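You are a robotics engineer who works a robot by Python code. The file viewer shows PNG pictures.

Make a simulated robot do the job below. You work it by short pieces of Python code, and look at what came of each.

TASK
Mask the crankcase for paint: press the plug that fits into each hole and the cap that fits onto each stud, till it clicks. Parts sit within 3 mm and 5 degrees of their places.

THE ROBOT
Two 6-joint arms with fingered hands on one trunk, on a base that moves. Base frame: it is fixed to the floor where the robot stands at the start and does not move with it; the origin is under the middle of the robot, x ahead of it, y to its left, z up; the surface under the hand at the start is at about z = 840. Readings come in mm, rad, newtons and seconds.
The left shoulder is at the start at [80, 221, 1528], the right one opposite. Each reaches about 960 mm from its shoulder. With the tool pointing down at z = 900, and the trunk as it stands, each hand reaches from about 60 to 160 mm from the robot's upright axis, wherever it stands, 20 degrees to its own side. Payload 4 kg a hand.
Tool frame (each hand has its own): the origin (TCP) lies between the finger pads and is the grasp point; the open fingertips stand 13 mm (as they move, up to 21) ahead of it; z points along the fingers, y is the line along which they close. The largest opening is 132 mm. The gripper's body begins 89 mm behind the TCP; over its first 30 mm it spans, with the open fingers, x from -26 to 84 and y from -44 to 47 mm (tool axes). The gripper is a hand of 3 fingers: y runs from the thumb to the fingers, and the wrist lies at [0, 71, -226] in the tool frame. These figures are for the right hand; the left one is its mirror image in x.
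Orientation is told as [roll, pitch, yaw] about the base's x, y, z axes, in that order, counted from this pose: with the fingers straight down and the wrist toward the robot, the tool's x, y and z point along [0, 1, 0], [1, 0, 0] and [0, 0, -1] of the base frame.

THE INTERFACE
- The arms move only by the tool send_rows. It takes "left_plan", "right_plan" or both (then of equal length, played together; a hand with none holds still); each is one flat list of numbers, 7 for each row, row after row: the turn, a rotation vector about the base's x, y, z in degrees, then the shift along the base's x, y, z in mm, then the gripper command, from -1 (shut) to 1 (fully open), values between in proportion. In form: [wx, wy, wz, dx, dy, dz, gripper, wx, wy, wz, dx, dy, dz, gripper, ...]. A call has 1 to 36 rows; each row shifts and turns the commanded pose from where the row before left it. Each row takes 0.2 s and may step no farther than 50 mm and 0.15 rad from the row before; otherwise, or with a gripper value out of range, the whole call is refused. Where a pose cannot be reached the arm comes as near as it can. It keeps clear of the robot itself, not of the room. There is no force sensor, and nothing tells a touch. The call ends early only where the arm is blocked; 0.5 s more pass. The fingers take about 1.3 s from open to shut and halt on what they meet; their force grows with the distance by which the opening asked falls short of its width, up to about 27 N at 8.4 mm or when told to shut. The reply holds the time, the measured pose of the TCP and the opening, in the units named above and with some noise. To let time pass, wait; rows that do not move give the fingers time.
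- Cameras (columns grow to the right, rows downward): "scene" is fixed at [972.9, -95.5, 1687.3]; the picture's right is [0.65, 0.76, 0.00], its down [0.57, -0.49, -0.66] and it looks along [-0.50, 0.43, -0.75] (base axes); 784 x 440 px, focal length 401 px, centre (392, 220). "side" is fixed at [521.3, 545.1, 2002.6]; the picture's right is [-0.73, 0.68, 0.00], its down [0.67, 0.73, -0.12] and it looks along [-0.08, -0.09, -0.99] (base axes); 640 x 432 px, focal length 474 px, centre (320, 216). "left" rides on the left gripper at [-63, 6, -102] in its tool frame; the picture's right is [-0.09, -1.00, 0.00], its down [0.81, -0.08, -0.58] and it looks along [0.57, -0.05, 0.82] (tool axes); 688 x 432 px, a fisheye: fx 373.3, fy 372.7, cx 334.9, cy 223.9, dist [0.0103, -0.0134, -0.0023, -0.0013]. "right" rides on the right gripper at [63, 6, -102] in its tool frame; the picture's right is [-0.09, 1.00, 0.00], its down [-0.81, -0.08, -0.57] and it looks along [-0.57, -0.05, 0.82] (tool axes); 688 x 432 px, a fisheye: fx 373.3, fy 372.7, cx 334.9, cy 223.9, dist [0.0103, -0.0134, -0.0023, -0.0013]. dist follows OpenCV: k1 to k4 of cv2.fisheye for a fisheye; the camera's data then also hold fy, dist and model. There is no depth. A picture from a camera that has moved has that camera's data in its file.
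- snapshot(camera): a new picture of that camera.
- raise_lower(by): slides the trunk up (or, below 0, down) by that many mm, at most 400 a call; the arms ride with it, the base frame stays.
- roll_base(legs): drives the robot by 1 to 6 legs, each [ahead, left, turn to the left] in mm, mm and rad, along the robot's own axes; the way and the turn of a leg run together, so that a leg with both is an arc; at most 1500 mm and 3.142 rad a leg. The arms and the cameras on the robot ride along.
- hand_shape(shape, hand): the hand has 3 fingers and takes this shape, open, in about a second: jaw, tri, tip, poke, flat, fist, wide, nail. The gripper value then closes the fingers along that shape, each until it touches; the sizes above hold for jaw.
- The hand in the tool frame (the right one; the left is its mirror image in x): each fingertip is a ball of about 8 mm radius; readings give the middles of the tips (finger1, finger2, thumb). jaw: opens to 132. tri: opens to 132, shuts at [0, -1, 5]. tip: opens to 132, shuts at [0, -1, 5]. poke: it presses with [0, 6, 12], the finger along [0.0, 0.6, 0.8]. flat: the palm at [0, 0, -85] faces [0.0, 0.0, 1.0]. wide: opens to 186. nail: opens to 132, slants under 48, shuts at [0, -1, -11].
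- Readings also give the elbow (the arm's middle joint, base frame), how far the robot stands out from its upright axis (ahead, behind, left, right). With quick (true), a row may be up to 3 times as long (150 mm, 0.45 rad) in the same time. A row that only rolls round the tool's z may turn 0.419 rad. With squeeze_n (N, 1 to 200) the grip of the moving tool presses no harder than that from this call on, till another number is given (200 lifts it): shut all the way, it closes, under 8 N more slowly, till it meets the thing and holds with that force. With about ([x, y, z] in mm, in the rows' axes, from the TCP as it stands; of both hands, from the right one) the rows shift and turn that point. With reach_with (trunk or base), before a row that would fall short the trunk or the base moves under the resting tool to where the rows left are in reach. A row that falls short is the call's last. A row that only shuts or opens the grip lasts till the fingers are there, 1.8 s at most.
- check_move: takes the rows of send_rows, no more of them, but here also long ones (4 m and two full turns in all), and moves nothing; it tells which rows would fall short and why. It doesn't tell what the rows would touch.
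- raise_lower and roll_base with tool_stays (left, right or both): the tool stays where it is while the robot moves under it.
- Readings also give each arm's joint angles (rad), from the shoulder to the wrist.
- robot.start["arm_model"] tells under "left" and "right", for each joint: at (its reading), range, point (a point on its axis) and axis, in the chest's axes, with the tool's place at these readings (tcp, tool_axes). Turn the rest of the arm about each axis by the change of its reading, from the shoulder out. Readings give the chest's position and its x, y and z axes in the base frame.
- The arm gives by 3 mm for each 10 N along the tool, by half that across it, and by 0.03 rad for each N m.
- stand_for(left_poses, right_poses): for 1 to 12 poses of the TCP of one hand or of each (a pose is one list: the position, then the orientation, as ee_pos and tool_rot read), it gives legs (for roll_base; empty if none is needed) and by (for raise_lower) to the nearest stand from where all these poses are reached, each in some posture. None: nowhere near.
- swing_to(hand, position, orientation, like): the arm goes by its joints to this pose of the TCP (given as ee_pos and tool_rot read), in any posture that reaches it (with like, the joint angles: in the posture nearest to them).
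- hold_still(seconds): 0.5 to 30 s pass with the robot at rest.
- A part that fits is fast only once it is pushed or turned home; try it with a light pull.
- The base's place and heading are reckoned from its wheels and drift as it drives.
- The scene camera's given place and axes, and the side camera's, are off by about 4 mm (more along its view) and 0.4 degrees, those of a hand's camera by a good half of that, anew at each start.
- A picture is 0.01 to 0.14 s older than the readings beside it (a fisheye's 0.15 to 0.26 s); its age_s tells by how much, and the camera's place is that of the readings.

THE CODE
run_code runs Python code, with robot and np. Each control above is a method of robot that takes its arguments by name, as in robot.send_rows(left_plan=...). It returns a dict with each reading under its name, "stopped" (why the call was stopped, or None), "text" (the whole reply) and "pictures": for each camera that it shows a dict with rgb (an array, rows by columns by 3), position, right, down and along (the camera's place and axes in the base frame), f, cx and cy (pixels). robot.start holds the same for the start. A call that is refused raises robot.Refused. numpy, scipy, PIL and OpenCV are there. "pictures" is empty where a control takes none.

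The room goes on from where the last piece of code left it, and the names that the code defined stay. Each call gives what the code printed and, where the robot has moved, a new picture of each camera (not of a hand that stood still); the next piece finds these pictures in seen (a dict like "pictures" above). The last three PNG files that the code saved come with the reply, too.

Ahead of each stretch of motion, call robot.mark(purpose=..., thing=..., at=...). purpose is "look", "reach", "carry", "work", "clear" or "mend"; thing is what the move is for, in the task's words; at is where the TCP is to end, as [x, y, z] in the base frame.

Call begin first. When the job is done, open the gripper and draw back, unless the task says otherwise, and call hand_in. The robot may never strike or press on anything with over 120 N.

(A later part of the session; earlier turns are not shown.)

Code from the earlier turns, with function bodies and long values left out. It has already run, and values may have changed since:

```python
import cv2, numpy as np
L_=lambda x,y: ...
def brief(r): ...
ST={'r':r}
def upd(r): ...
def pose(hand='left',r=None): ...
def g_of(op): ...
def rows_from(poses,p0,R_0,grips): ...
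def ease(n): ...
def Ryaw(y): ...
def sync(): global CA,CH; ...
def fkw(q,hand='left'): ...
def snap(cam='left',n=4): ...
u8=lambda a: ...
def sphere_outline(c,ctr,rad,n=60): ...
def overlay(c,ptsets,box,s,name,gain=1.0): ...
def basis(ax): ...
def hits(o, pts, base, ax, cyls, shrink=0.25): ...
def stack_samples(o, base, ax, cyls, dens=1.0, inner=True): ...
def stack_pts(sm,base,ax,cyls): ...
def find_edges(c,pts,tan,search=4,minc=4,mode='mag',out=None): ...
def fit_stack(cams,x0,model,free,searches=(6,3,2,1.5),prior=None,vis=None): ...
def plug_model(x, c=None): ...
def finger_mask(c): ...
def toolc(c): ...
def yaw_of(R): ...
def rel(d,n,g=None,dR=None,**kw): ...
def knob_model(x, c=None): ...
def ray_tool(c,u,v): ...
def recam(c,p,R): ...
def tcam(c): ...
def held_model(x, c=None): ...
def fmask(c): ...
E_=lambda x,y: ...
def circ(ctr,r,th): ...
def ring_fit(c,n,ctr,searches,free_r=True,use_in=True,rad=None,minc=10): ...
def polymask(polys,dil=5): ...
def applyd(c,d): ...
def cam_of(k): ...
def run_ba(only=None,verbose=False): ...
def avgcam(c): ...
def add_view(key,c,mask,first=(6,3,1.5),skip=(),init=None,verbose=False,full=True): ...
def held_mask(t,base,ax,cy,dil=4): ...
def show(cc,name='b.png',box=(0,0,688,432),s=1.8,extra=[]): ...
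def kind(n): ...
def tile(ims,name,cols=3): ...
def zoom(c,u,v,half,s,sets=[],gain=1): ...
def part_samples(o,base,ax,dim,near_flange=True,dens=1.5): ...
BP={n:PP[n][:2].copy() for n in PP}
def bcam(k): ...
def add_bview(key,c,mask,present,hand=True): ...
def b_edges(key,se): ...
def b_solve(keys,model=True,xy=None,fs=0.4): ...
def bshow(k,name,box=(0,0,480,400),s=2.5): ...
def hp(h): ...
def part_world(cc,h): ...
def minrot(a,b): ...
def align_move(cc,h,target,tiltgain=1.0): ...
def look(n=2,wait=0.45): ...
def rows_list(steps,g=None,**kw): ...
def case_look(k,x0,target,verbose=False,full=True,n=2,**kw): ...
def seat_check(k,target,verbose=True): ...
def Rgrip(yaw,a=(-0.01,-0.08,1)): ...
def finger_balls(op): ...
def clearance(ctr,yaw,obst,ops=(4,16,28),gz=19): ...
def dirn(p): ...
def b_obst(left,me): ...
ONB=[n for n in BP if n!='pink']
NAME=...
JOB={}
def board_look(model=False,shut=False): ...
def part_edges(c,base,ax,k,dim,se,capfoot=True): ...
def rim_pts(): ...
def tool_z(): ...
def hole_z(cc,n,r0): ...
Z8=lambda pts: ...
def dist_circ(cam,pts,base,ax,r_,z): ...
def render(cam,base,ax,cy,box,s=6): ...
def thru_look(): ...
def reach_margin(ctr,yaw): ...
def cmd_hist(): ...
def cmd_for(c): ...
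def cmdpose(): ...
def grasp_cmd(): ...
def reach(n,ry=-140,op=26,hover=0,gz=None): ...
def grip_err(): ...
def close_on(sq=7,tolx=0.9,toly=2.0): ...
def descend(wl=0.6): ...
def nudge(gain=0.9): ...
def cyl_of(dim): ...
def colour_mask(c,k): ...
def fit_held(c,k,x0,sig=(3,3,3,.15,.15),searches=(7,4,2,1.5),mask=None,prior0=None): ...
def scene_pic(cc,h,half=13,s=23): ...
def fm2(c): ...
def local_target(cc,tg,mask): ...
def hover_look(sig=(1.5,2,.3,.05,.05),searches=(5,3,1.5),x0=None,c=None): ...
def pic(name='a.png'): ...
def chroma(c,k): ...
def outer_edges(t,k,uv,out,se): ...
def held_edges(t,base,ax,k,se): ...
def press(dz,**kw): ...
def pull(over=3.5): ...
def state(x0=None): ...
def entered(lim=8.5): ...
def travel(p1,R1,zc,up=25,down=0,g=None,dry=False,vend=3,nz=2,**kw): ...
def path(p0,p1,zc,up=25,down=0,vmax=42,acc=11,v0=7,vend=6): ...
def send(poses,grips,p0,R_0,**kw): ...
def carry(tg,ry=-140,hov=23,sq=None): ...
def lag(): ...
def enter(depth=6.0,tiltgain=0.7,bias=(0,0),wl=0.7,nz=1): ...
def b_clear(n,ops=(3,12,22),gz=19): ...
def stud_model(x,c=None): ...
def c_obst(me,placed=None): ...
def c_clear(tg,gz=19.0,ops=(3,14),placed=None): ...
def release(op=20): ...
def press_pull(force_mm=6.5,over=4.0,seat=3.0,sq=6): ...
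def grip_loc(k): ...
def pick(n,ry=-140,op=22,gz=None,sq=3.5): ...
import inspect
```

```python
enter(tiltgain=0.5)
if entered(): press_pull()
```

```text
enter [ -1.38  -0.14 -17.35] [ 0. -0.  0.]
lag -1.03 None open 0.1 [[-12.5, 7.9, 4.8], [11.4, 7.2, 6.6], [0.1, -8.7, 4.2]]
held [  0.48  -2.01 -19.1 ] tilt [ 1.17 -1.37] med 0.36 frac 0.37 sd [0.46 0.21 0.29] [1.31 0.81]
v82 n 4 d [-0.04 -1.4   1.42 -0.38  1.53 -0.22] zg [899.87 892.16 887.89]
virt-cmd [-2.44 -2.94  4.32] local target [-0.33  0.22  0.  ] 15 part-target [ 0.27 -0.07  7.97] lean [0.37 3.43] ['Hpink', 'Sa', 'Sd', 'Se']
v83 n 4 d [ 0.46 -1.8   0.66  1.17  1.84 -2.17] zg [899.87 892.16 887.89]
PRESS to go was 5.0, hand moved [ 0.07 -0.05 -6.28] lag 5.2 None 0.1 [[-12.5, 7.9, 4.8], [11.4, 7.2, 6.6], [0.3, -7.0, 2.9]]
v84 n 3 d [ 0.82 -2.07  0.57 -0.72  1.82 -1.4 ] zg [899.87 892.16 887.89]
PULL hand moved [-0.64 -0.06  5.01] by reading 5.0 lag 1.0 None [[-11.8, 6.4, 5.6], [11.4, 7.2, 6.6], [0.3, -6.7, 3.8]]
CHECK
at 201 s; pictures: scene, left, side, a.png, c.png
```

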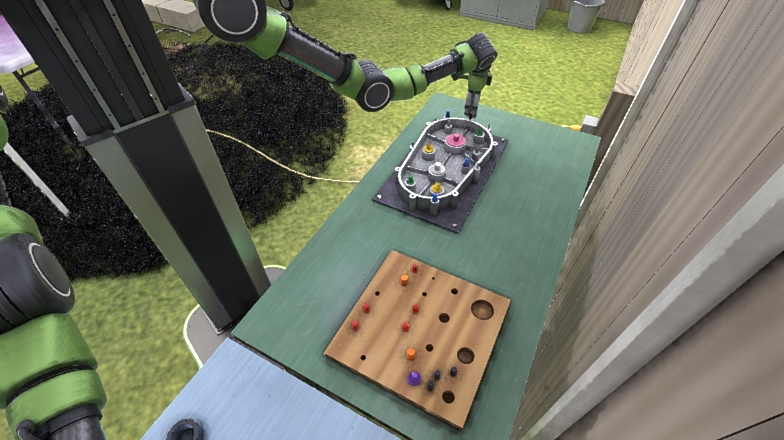

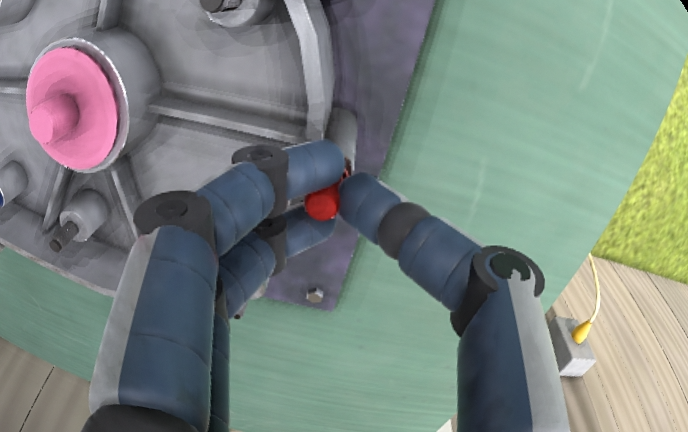

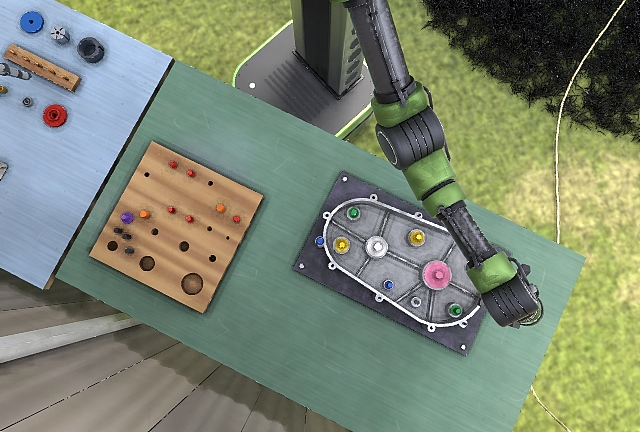

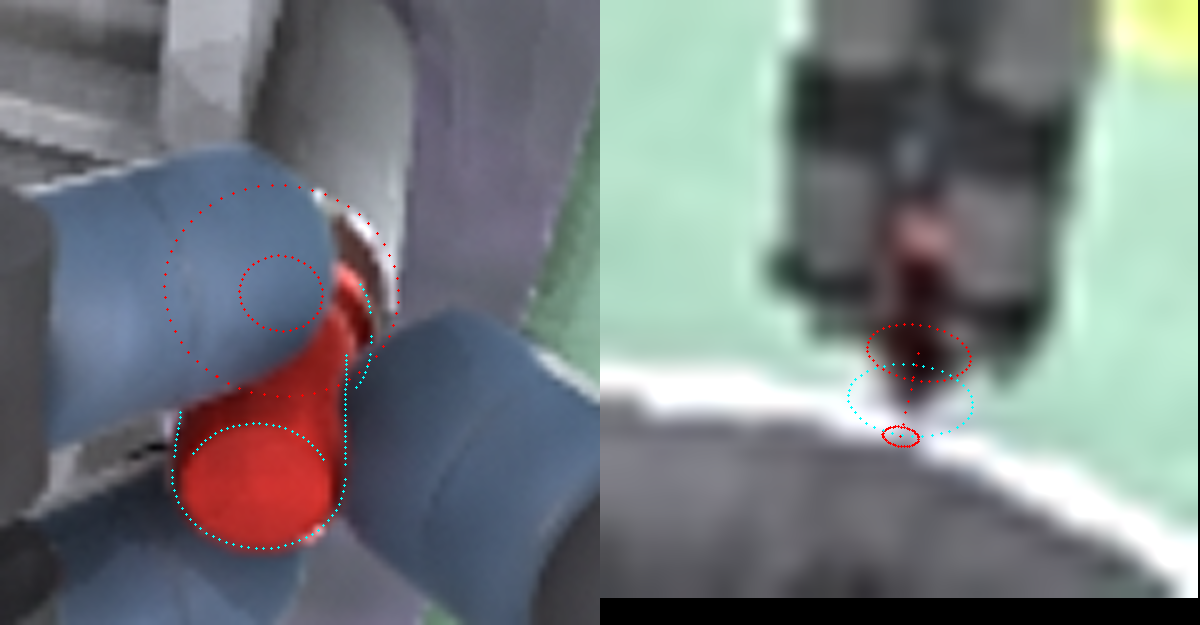

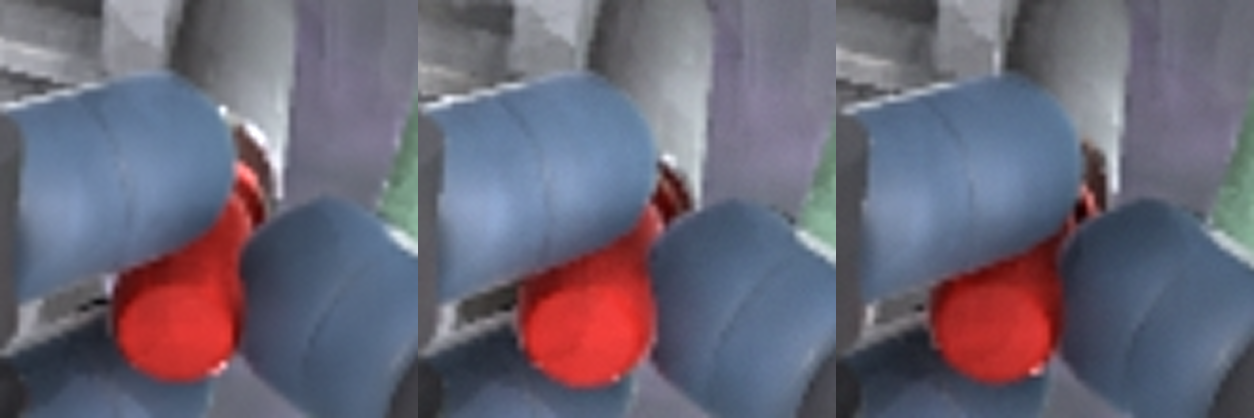

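```python
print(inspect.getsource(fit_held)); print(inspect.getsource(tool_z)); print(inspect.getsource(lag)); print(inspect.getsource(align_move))
for key in ('v82','v83','v84'):
    c_=cam_of(key); 
    try:
        h_=fit_held(c_,'red',JOB['h']['x'],sig=(1,1.5,1.0,.04,.04),searches=(5,3,1.5)); hp(h_); w,ax=part_world(c_,h_); print(key,w-JOB['T'],np.degrees(ax[:2]), toolc(c_)[0])
    except Exception as e: print(e)
tile([zoom(cam_of(k_),335,185,40,5.2,gain=1.3) for k_ in ('v82','v83','v84')],'c.png',3)
print(pose(),cmdpose())
```

```text
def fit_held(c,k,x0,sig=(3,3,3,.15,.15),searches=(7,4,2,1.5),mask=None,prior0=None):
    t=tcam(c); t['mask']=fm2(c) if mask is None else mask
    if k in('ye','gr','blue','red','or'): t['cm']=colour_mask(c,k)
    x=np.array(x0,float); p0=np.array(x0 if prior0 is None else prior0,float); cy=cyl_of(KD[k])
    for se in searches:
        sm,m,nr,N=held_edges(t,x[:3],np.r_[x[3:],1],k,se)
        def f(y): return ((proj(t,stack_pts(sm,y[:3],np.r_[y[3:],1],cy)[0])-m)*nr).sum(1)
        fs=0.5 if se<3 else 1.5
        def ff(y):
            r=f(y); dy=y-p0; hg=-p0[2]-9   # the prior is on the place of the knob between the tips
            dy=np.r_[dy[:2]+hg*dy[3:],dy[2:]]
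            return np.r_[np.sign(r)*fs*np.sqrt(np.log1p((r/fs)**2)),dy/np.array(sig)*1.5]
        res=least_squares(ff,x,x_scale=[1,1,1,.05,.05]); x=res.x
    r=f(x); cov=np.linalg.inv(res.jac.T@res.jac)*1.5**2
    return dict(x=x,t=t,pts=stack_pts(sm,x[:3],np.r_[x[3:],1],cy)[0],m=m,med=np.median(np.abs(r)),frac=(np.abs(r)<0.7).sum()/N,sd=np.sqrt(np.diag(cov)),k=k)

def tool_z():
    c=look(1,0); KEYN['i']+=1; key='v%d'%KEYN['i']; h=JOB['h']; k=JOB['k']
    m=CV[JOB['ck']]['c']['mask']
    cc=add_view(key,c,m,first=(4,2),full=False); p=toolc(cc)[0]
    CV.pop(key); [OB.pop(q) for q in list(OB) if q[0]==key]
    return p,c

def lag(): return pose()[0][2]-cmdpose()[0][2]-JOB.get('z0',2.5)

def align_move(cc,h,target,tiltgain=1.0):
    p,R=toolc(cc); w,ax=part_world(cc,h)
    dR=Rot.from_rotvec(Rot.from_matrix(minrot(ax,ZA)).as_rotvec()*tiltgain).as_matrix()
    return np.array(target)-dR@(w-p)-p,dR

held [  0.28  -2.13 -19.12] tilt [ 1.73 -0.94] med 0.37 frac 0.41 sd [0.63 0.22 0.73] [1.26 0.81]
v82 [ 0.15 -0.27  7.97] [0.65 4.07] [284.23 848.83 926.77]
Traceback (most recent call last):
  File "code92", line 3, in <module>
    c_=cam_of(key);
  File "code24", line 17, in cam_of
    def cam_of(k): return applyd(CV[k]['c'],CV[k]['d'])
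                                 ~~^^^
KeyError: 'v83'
at 201 s; pictures: none, as the robot has not moved
```

```python
cc,h=hover_look(sig=(1,1.5,1.0,.06,.06),searches=(6,4,2),x0=JOB['h']['x']); pic('d.png')
print(pose(),cmdpose(), ST['r']['left_fingertips'])
tile([zoom(cam_of('v82'),335,185,40,7,gain=1.3),zoom(cc,335,185,40,7,gain=1.3)],'c.png',2)
```

```text
held [  0.95  -2.96 -18.76] tilt [-0.38 -3.44] med 0.27 frac 0.31 sd [0.8  0.48 0.75] [1.76 1.68]
v85 n 3 d [ 0.79 -1.94  0.59 -0.7   1.54 -1.83] zg [899.76 892.06 887.76]
virt-cmd [-2.97 -2.96  3.66] local target [-0.41  0.37  0.  ] 9 part-target [ 0.63 -0.92  7.25] lean [-0.05  0.83] ['Hpink', 'Sd', 'Se']
(array([282.6, 850.5, 925. ]), array([[ 0.87,  0.49,  0.03],
       [ 0.49, -0.87, -0.07],
       [-0.01,  0.07, -1.  ]])) (array([286.68, 851.77, 921.88]), array([[ 0.87,  0.49,  0.02],
       [ 0.49, -0.87, -0.07],
       [-0.01,  0.07, -1.  ]])) [[-11.8, 6.4, 5.6], [11.4, 7.2, 6.6], [0.3, -6.7, 3.8]]
at 201 s; pictures: d.png, c.png
```

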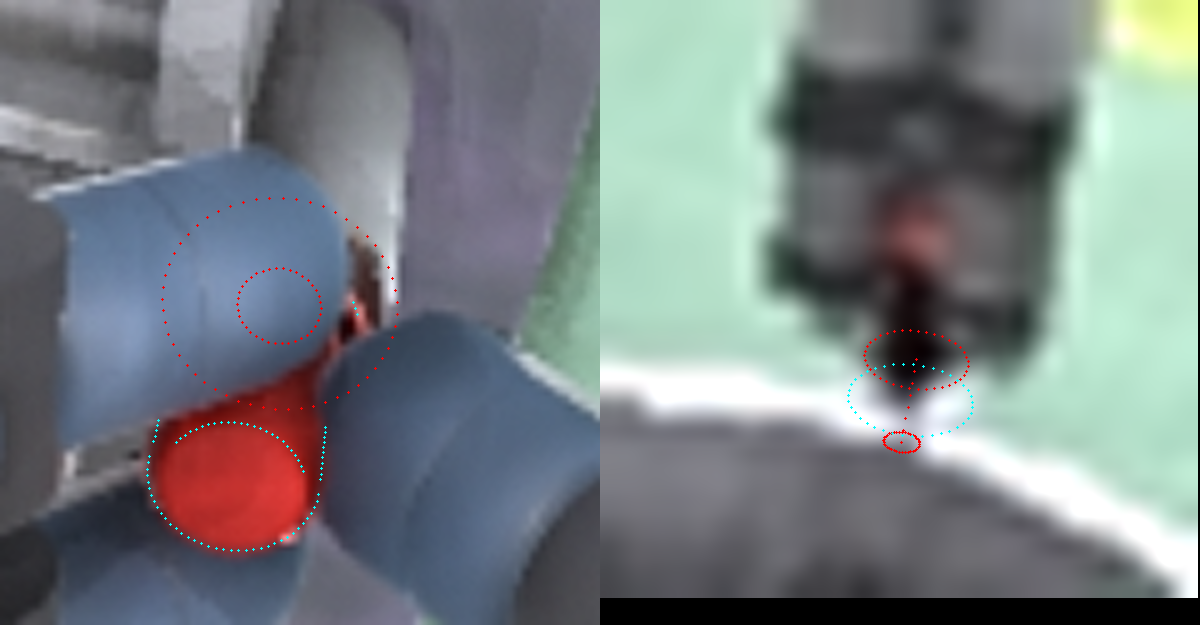

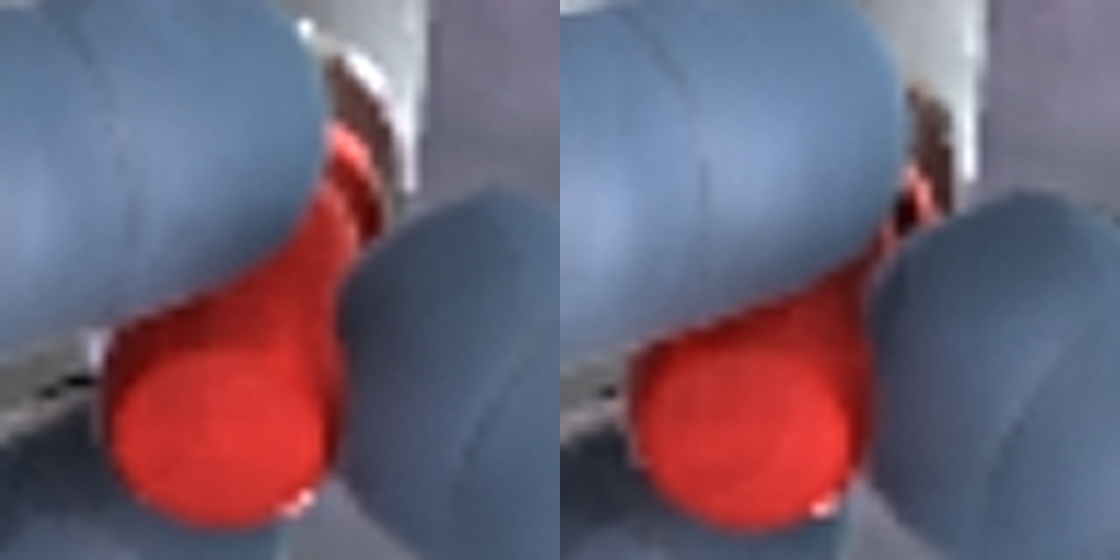

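```python
robot.mark(purpose="mend",thing=NAME['red'],at=np.round(pose()[0]+[0,0,11],0).tolist())
r=rows_list([[0,0,3],[0,0,5],[0,0,3.5],[0,0,0],[0,0,0]],squeeze_n=4); brief(r)
cc,h=hover_look(sig=(1,1.5,0.6,.05,.05),searches=(6,4,2),x0=JOB['h']['x']); pic('d.png')
```

```text
t 202.5 stopped None L [284.6, 849.6, 936.4] [-0.009, -0.074, -1.062] open 0.1 tips [[-11.4, 8.0, 5.1], [11.4, 7.2, 6.6], [0.1, -8.0, 3.8]]
held [  1.17  -3.25 -18.62] tilt [-1.15 -0.43] med 0.33 frac 0.35 sd [0.65 0.3  0.53] [1.64 1.14]
v86 n 4 d [ 0.76 -1.15  0.15  1.15  2.7  -0.26] zg [899.78 892.09 887.78]
virt-cmd [-2.19 -3.41  2.84] local target [-0.14  0.03  0.  ] 48 part-target [ 1.42 -1.12 18.07] lean [-2.04  2.94] ['Hpink', 'L2', 'Sd', 'Se']
at 203 s; pictures: scene, left, side, d.png
```

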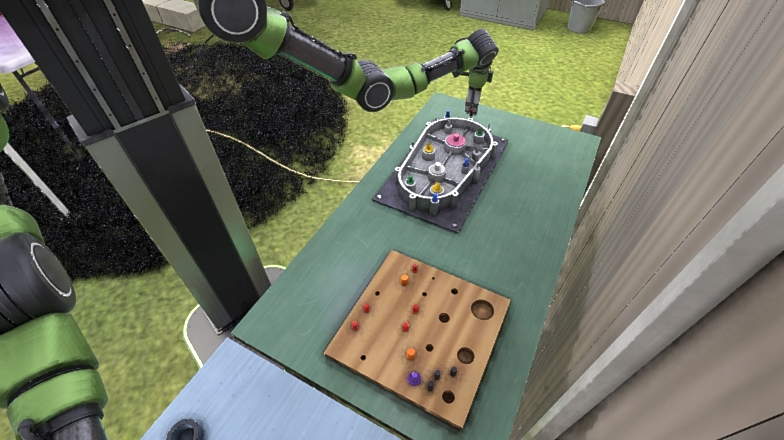

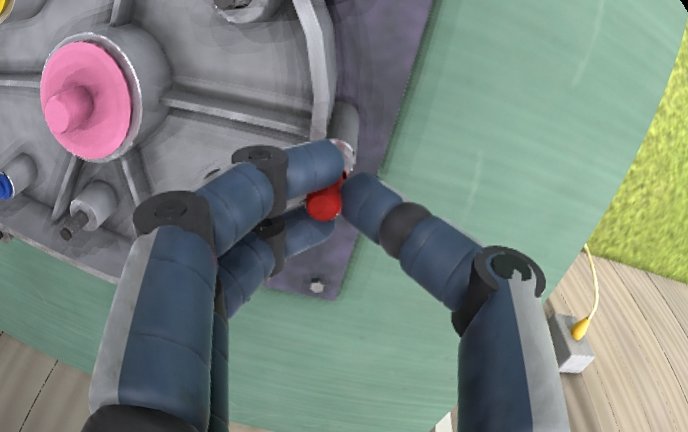

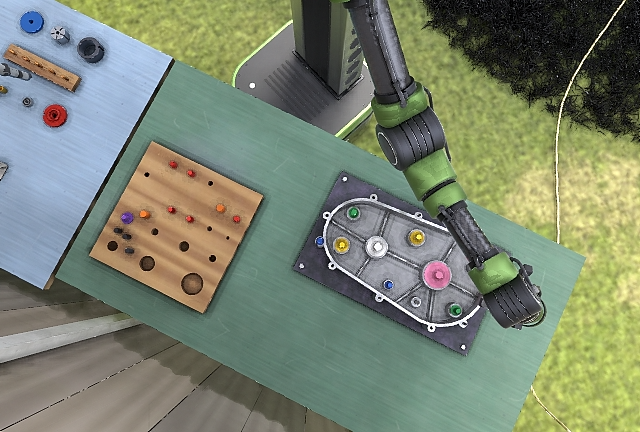

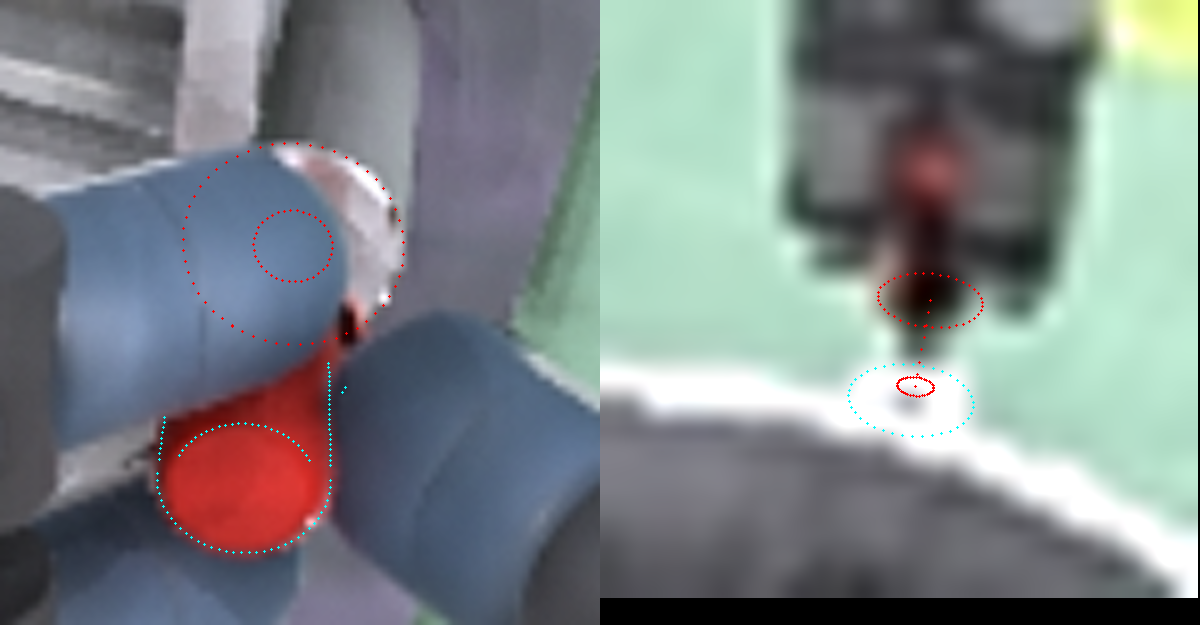

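```python
robot.mark(purpose="mend",thing=NAME['red'],at=np.round(pose()[0]-[0,0,12],0).tolist())
JOB['h_free']=JOB['h']
enter(tiltgain=0.85,depth=5.5)
print(entered())
```

```text
enter [ -0.43   0.61 -12.35] [2.5  1.74 0.  ]
lag -0.77 None open 0.1 [[-11.4, 8.0, 5.1], [11.4, 7.2, 6.6], [0.1, -8.0, 3.8]]
held [  1.16  -3.26 -18.6 ] tilt [-1.12 -0.29] med 0.27 frac 0.37 sd [0.51 0.3  0.29] [1.43 1.08]
v87 n 4 d [ 1.01 -1.32  0.88  0.26  1.82 -0.41] zg [899.79 892.09 887.79]
virt-cmd [-1.6  -3.95  3.51] local target [-0.43  0.34  0.  ] 15 part-target [ 1.34 -0.64  6.19] lean [-0.52  0.65] ['Hpink', 'Sa', 'Sd', 'Se']
True
at 204 s; pictures: scene, left, side, a.png
```

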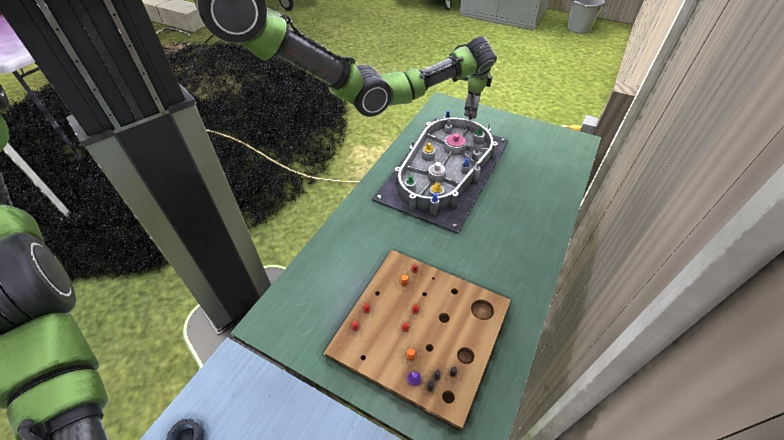

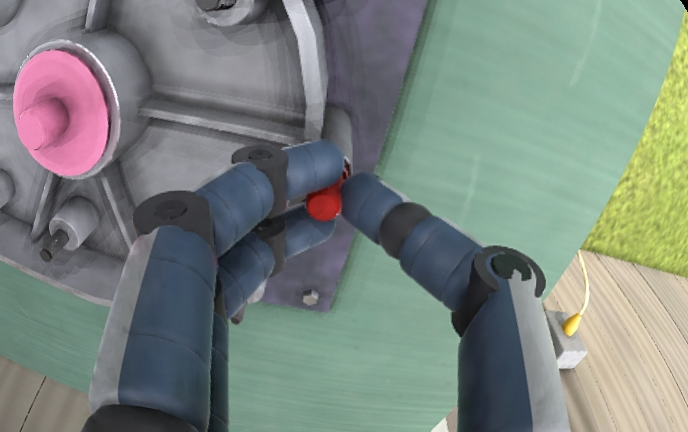

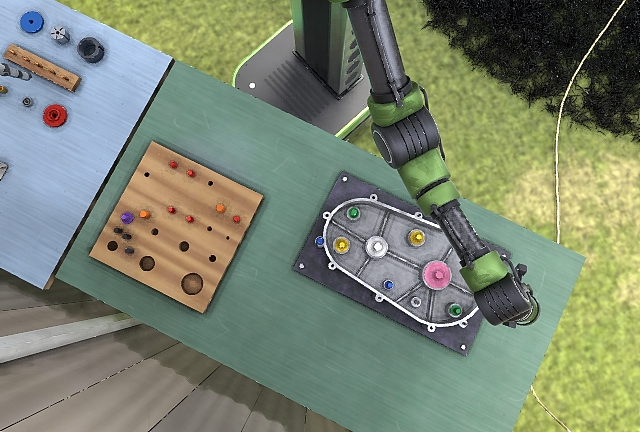

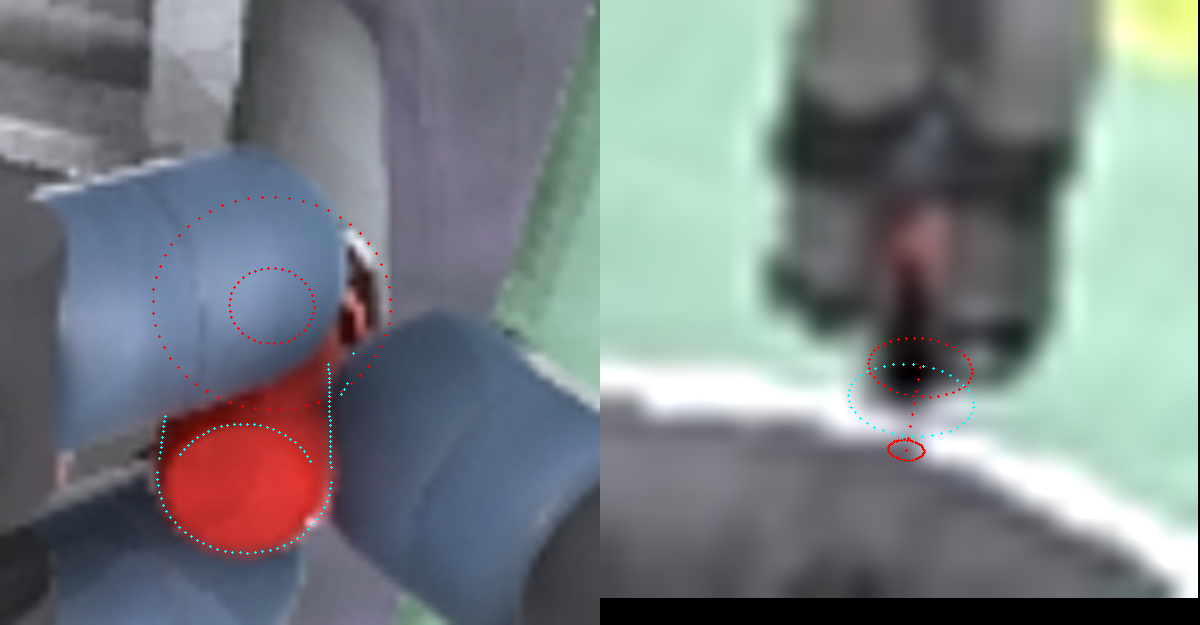

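```python
def press(force_mm=9,seat=3.0,sq=6,step=3.2):
    cc=cam_of(JOB['ck']); w,ax=part_world(cc,JOB['h']); pa=toolc(cc)[0]; left=w[2]-JOB['T'][2]-seat
    z0=min(pa[2]-cmdpose()[0][2],2.6); l0=pa[2]-cmdpose()[0][2]-z0
    robot.mark(purpose="work",thing=NAME[JOB['k']],at=np.round(pose()[0]-[0,0,left],0).tolist())
    dz=left+force_mm-l0; n=max(2,int(np.ceil(dz/step))); r=rows_list([[0,0,-dz/n]]*n+[[0,0,0]],squeeze_n=sq)
    pb,cb=tool_z(); lg=pb[2]-cmdpose()[0][2]-z0; JOB['zp']=pose()[0][2]
    print('PRESS to go was %.1f, hand moved'%left,pb-pa,'lag %.1f'%lg,r['stopped'],r['left_opening'],r['left_fingertips'])
    JOB.update(pa=pa,pb=pb,cb=cb,lg=lg,zz0=z0,left=left,c0=cc)
def pull(over=2.8):
    pa,pb,lg,z0,left=[JOB[q] for q in ('pa','pb','lg','zz0','left')]
    dz=lg+over; n=max(2,int(np.ceil(dz/4))); r=rows_list([[0,0,dz/n]]*n+[[0,0,0]]); JOB['zq']=pose()[0][2]
    pc,cq=tool_z(); JOB['pq']=pc; JOB['cq']=cq; print('PULL hand moved',pc-pb,'by reading %.1f'%(JOB['zq']-JOB['zp']),'lag %.1f'%(pc[2]-cmdpose()[0][2]-z0),r['stopped'],r['left_fingertips'])
    tile([zoom(c_,335,180,45,4.6,gain=1.3) for c_ in (JOB['c0'],JOB['cb'],cq)],'c.png',3)
    JOB['held']=(pc-pb)[2]<1.8 and (pb-pa)[2]<-(left-1.5)
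    print('HELD' if JOB['held'] else 'CHECK'); return JOB['held']
press(9.5)
cc=JOB['cb']; h_=fit_held(cc,'red',JOB['h']['x'],sig=(1,1.5,1.5,.04,.04),searches=(6,4,2)); hp(h_)
tile([zoom(c_,335,180,45,6,gain=1.3) for c_ in (JOB['c0'],JOB['cb'])],'c.png',2)
```

```text
v88 n 4 d [ 1.26 -1.85  0.2   1.56  2.18 -1.55] zg [899.79 892.09 887.79]
PRESS to go was 3.2, hand moved [-0.05 -0.15 -4.4 ] lag 8.3 None 0.1 [[-12.0, 7.4, 4.8], [12.8, 7.5, 4.5], [0.1, -8.0, 3.8]]
held [  1.34  -3.31 -18.  ] tilt [-1.52  1.49] med 0.41 frac 0.34 sd [0.8 0.3 0.9] [1.53 1.07]
at 205 s; pictures: scene, left, side, c.png
```

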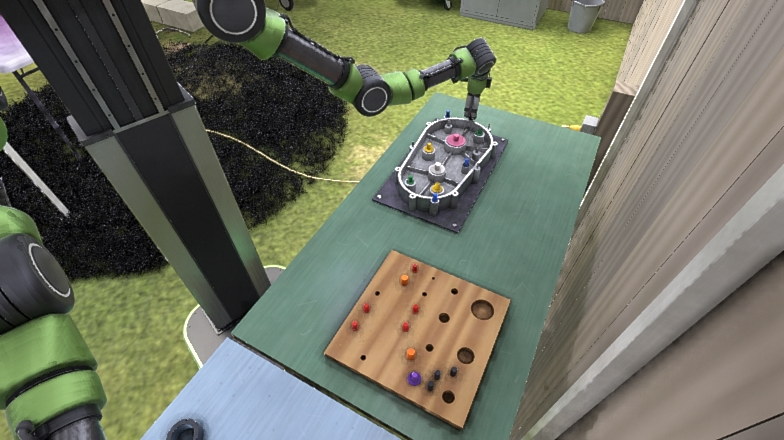

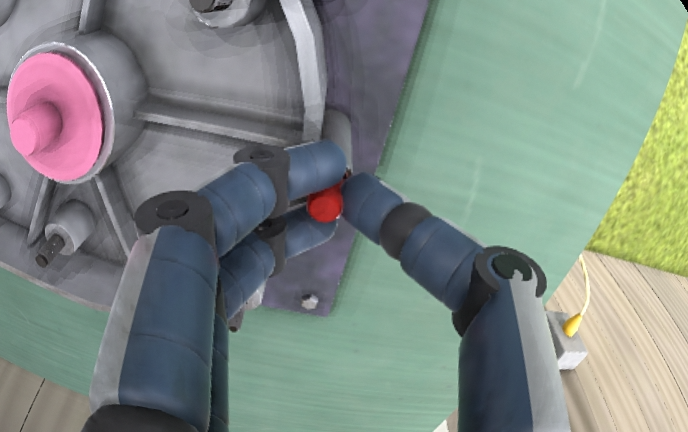

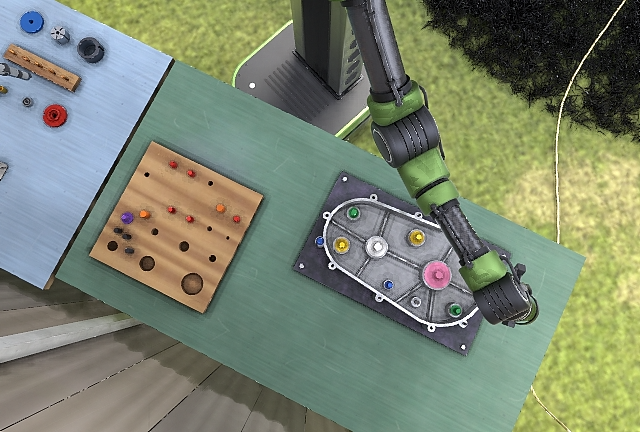

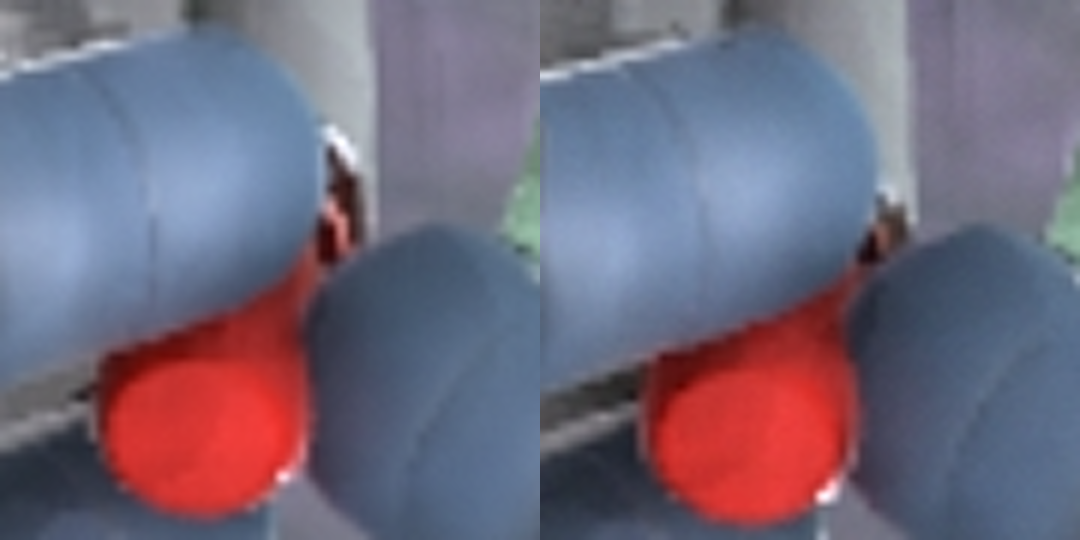

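```python
pull(2.8)
```

```text
v89 n 4 d [ 1.22 -1.34  0.1   1.54  1.04 -3.03] zg [899.79 892.09 887.79]
PULL hand moved [-0.23  0.85  0.65] by reading 1.1 lag -2.1 None [[-12.0, 7.4, 4.8], [12.3, 7.8, 6.0], [-0.3, -7.0, 4.0]]
HELD
at 206 s; pictures: scene, side, c.png
```

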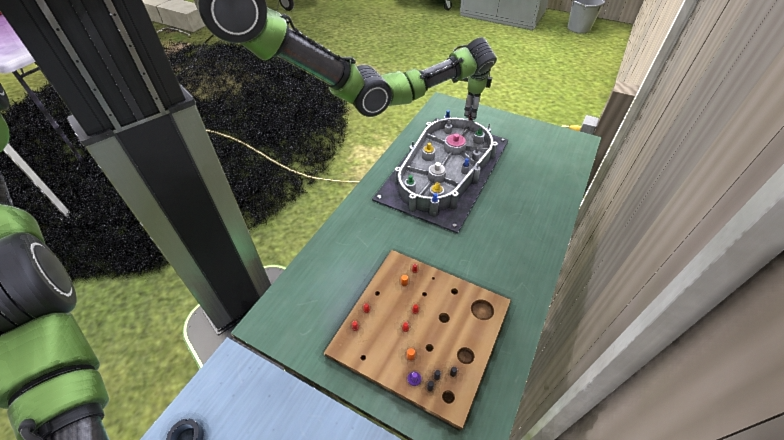

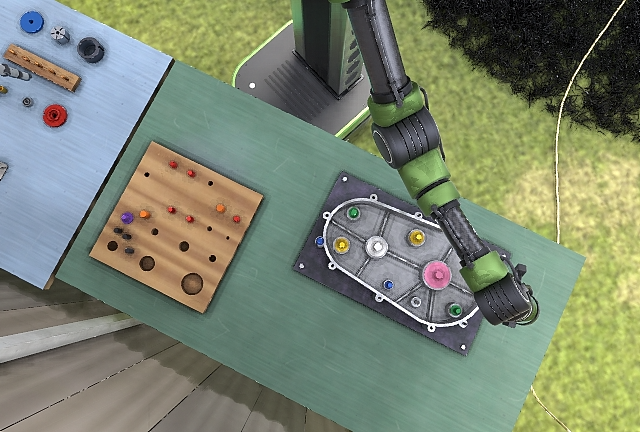

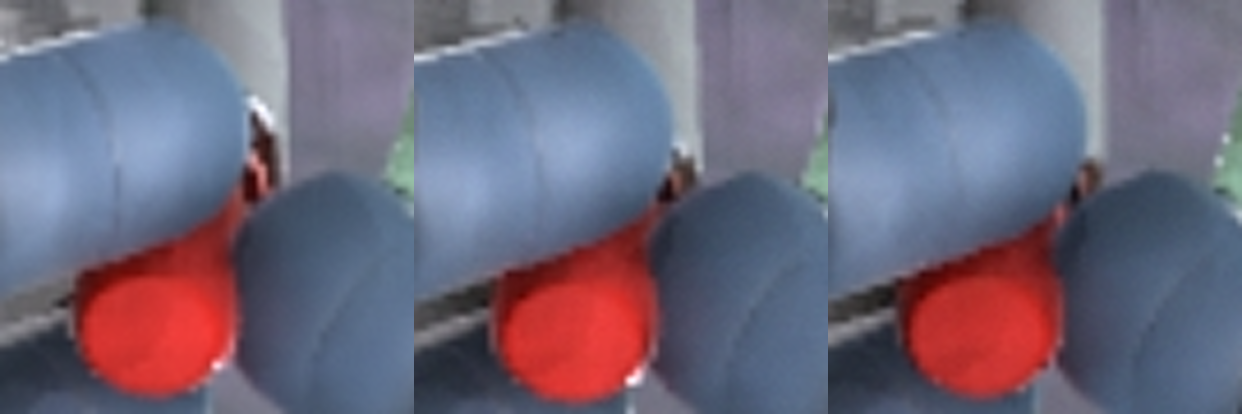

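```python
release(20)
b_clear('red1'); c_clear('L8'); c_clear('L3')
```

```text
v90 n 5 d [ 0.7  -1.04  1.01  0.43  1.83 -0.44] zg [899.75 892.06 887.77]
seated red L2 offset [-0.79 -0.5   5.07] lean [-2.05  0.79] med 0.35 108 150
sprang up by reading 1.3, by picture 2.3 open 23.1
red1 [(-160, '13.0', 'or1'), (-150, '9.5', 'or1'), (-140, '5.6', 'or1'), (-130, '2.7', 'or1'), (-120, '1.0', 'or1')]
L8 19.0 [(-160, '5.8', 'rim'), (-150, '6.0', 'rim'), (-140, '6.0', 'rim'), (-130, '6.0', 'rim'), (-120, '5.8', 'rim'), (-110, '5.6', 'rim')]
L3 19.0 [(-160, '5.8', 'rim'), (-150, '5.8', 'rim'), (-140, '5.8', 'rim'), (-130, '5.7', 'rim'), (-120, '5.7', 'rim'), (-110, '5.1', 'rim')]
at 207 s; pictures: scene, left, side, b.png
```

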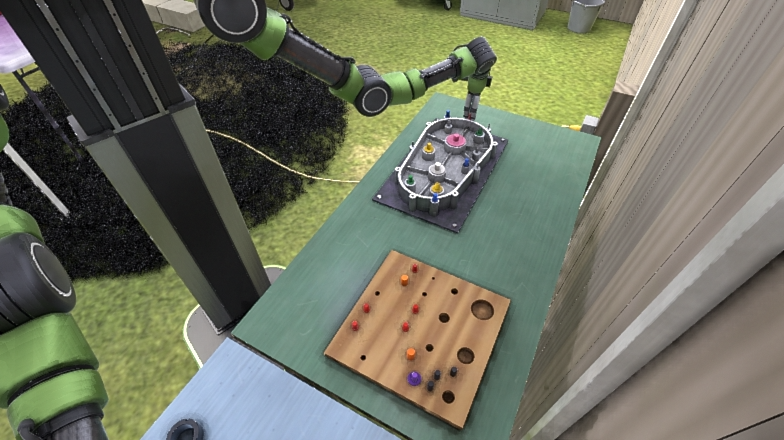

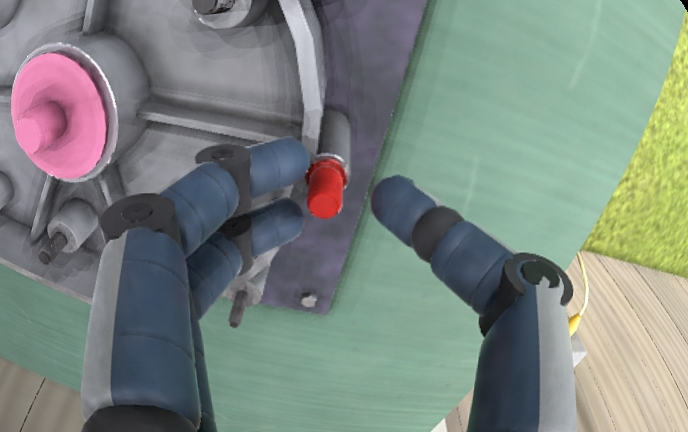

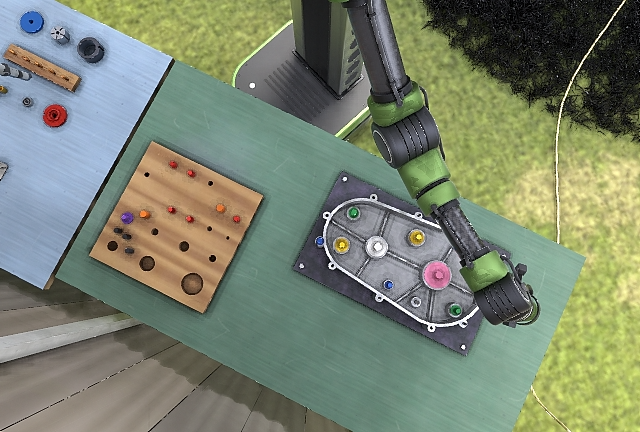

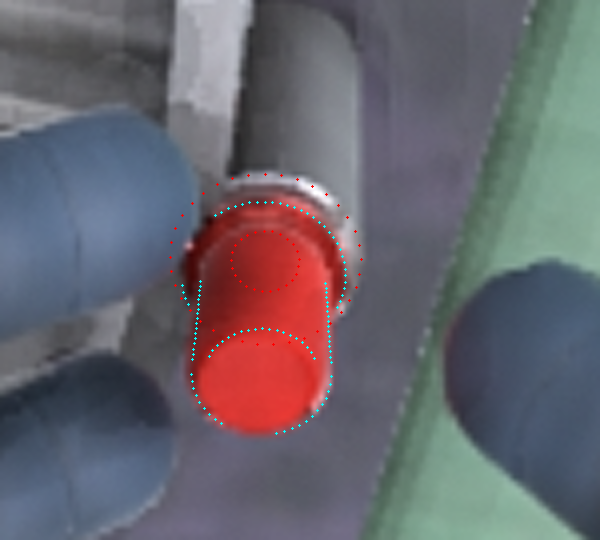

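```python
if pick('red1',-150):
    carry('L8',-140)
    cc,h=hover_look(sig=(1.5,2,.3,.03,.03)); pic('d.png')
```

```text
rows 26 reading-cmd [-2.33 -3.    2.27] None
b91 d [-0.65 -1.57  0.28  1.83 -0.65 -1.34] med 0.17 ['red1', 'red3', 'red4', 'or1'] part in hand frame [ -0.19   0.54 -19.84]
virt-cmd [-3.61 -4.98  2.65]
grip error [-1.09  1.5  -0.34]
t 214.7 stopped None L [588.8, 316.4, 878.7] [-0.011, -0.082, -2.341] open 0.4 tips [[-12.8, 8.4, 4.8], [12.0, 10.0, 5.1], [-0.5, -8.8, 4.2]]
held [  0.31  -0.31 -19.86] tilt [ 0.27 -3.12] med 0.27 frac 0.45 sd [0.41 0.17 0.2 ] [1.18 0.7 ]
rows 24 reading-cmd [-3.78 -2.25  1.97] None
t 220.2 stopped None L [211.0, 728.3, 942.3] [-0.005, -0.071, -0.971] open 0.7 tips [[-11.6, 7.0, 4.8], [11.7, 9.0, 4.3], [-0.5, -8.8, 4.2]]
held [  0.49  -1.78 -19.89] tilt [ 1.62 -2.55] med 0.33 frac 0.39 sd [0.45 0.25 0.29] [1.24 0.92]
v92 n 5 d [ 1.34 -1.04  0.03  0.84  2.41 -1.39] zg [899.74 892.03 887.77]
virt-cmd [-3.01 -3.44  1.76] local target [-0.22  0.16  0.  ] 68 part-target [ 1.73 -0.41 22.64] lean [0.97 2.29] ['Hy1', 'L3', 'L8', 'Sc', 'Sd']
at 220 s; pictures: scene, left, side, a.png, d.png
```

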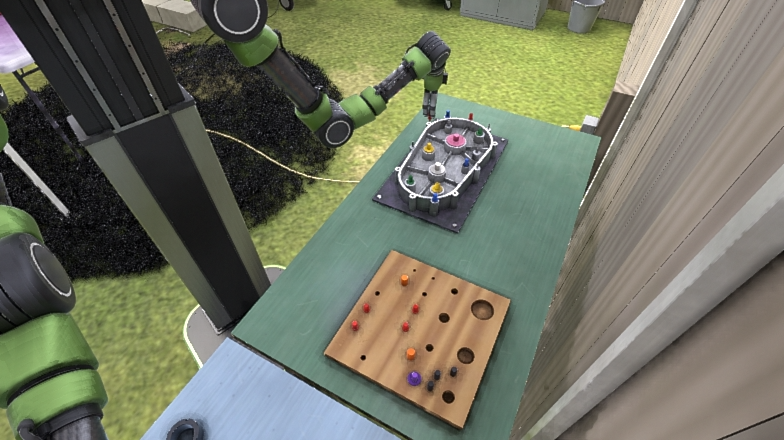

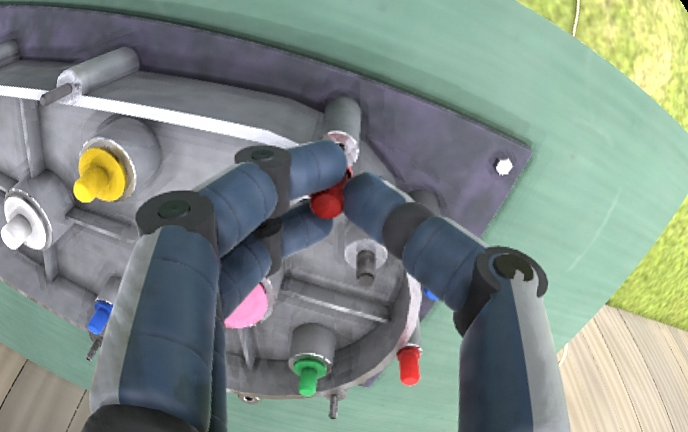

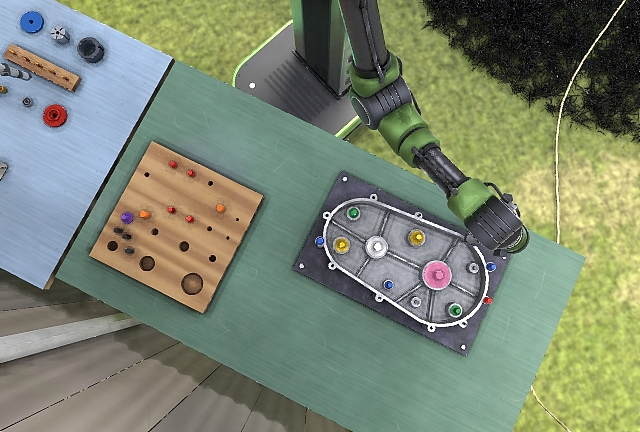

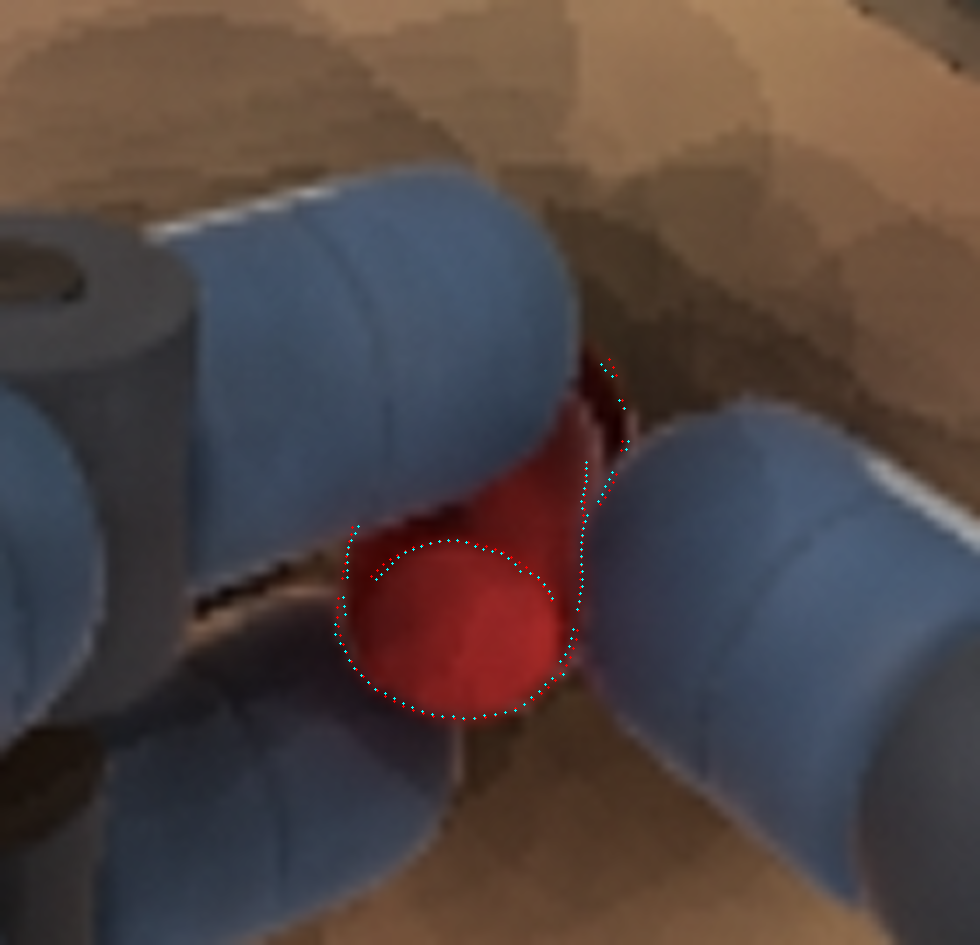

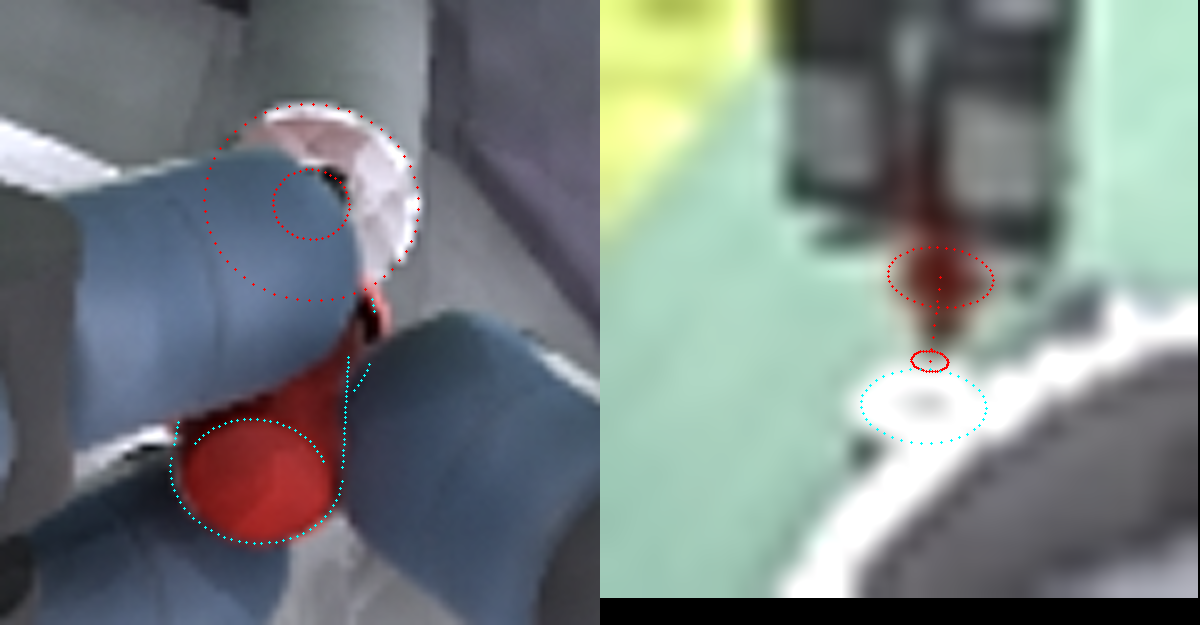

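```python
def debias(a=0.4):
    JOB['h']=dict(JOB['h']); JOB['h']['x']=JOB['h']['x']+np.array([0,a,0,0,-a/19])
debias()
enter(tiltgain=0.6,depth=5.5)
if entered():
    press(9); pull(2.8)
```

```text
enter [ -1.67   0.1  -17.12] [ 0.78 -0.99  0.  ]
lag 1.23 None open 0.8 [[-11.6, 7.0, 4.8], [11.7, 9.0, 4.3], [-0.5, -8.8, 4.2]]
held [  0.25  -1.74 -19.92] tilt [ 2.59 -2.79] med 0.41 frac 0.35 sd [0.49 0.3  0.29] [1.44 1.09]
v93 n 3 d [ 0.91 -1.18 -0.45 -0.16  2.58 -0.6 ] zg [899.8  892.1  887.84]
virt-cmd [-4.24 -4.66  2.52] local target [0. 0. 0.] 0 part-target [-1.29 -1.18  6.19] lean [1.07 1.81] ['Hy1', 'L3', 'Sd']
v94 n 5 d [ 1.43 -0.23  0.37  0.62  2.38 -1.23] zg [899.8  892.1  887.84]
PRESS to go was 3.2, hand moved [ 0.94  1.45 -6.49] lag 5.7 None 1.7 [[-11.5, 4.0, 3.8], [12.5, 7.8, 4.9], [-0.5, -6.7, 3.1]]
v95 n 4 d [ 1.   -0.66 -0.84  1.77  2.32 -1.47] zg [899.8  892.1  887.84]
PULL hand moved [-0.23  0.12  0.6 ] by reading 2.4 lag -2.2 None [[-11.5, 4.0, 3.8], [12.5, 7.8, 4.9], [0.0, -7.4, 2.9]]
HELD
at 224 s; pictures: scene, left, side, a.png, c.png
```

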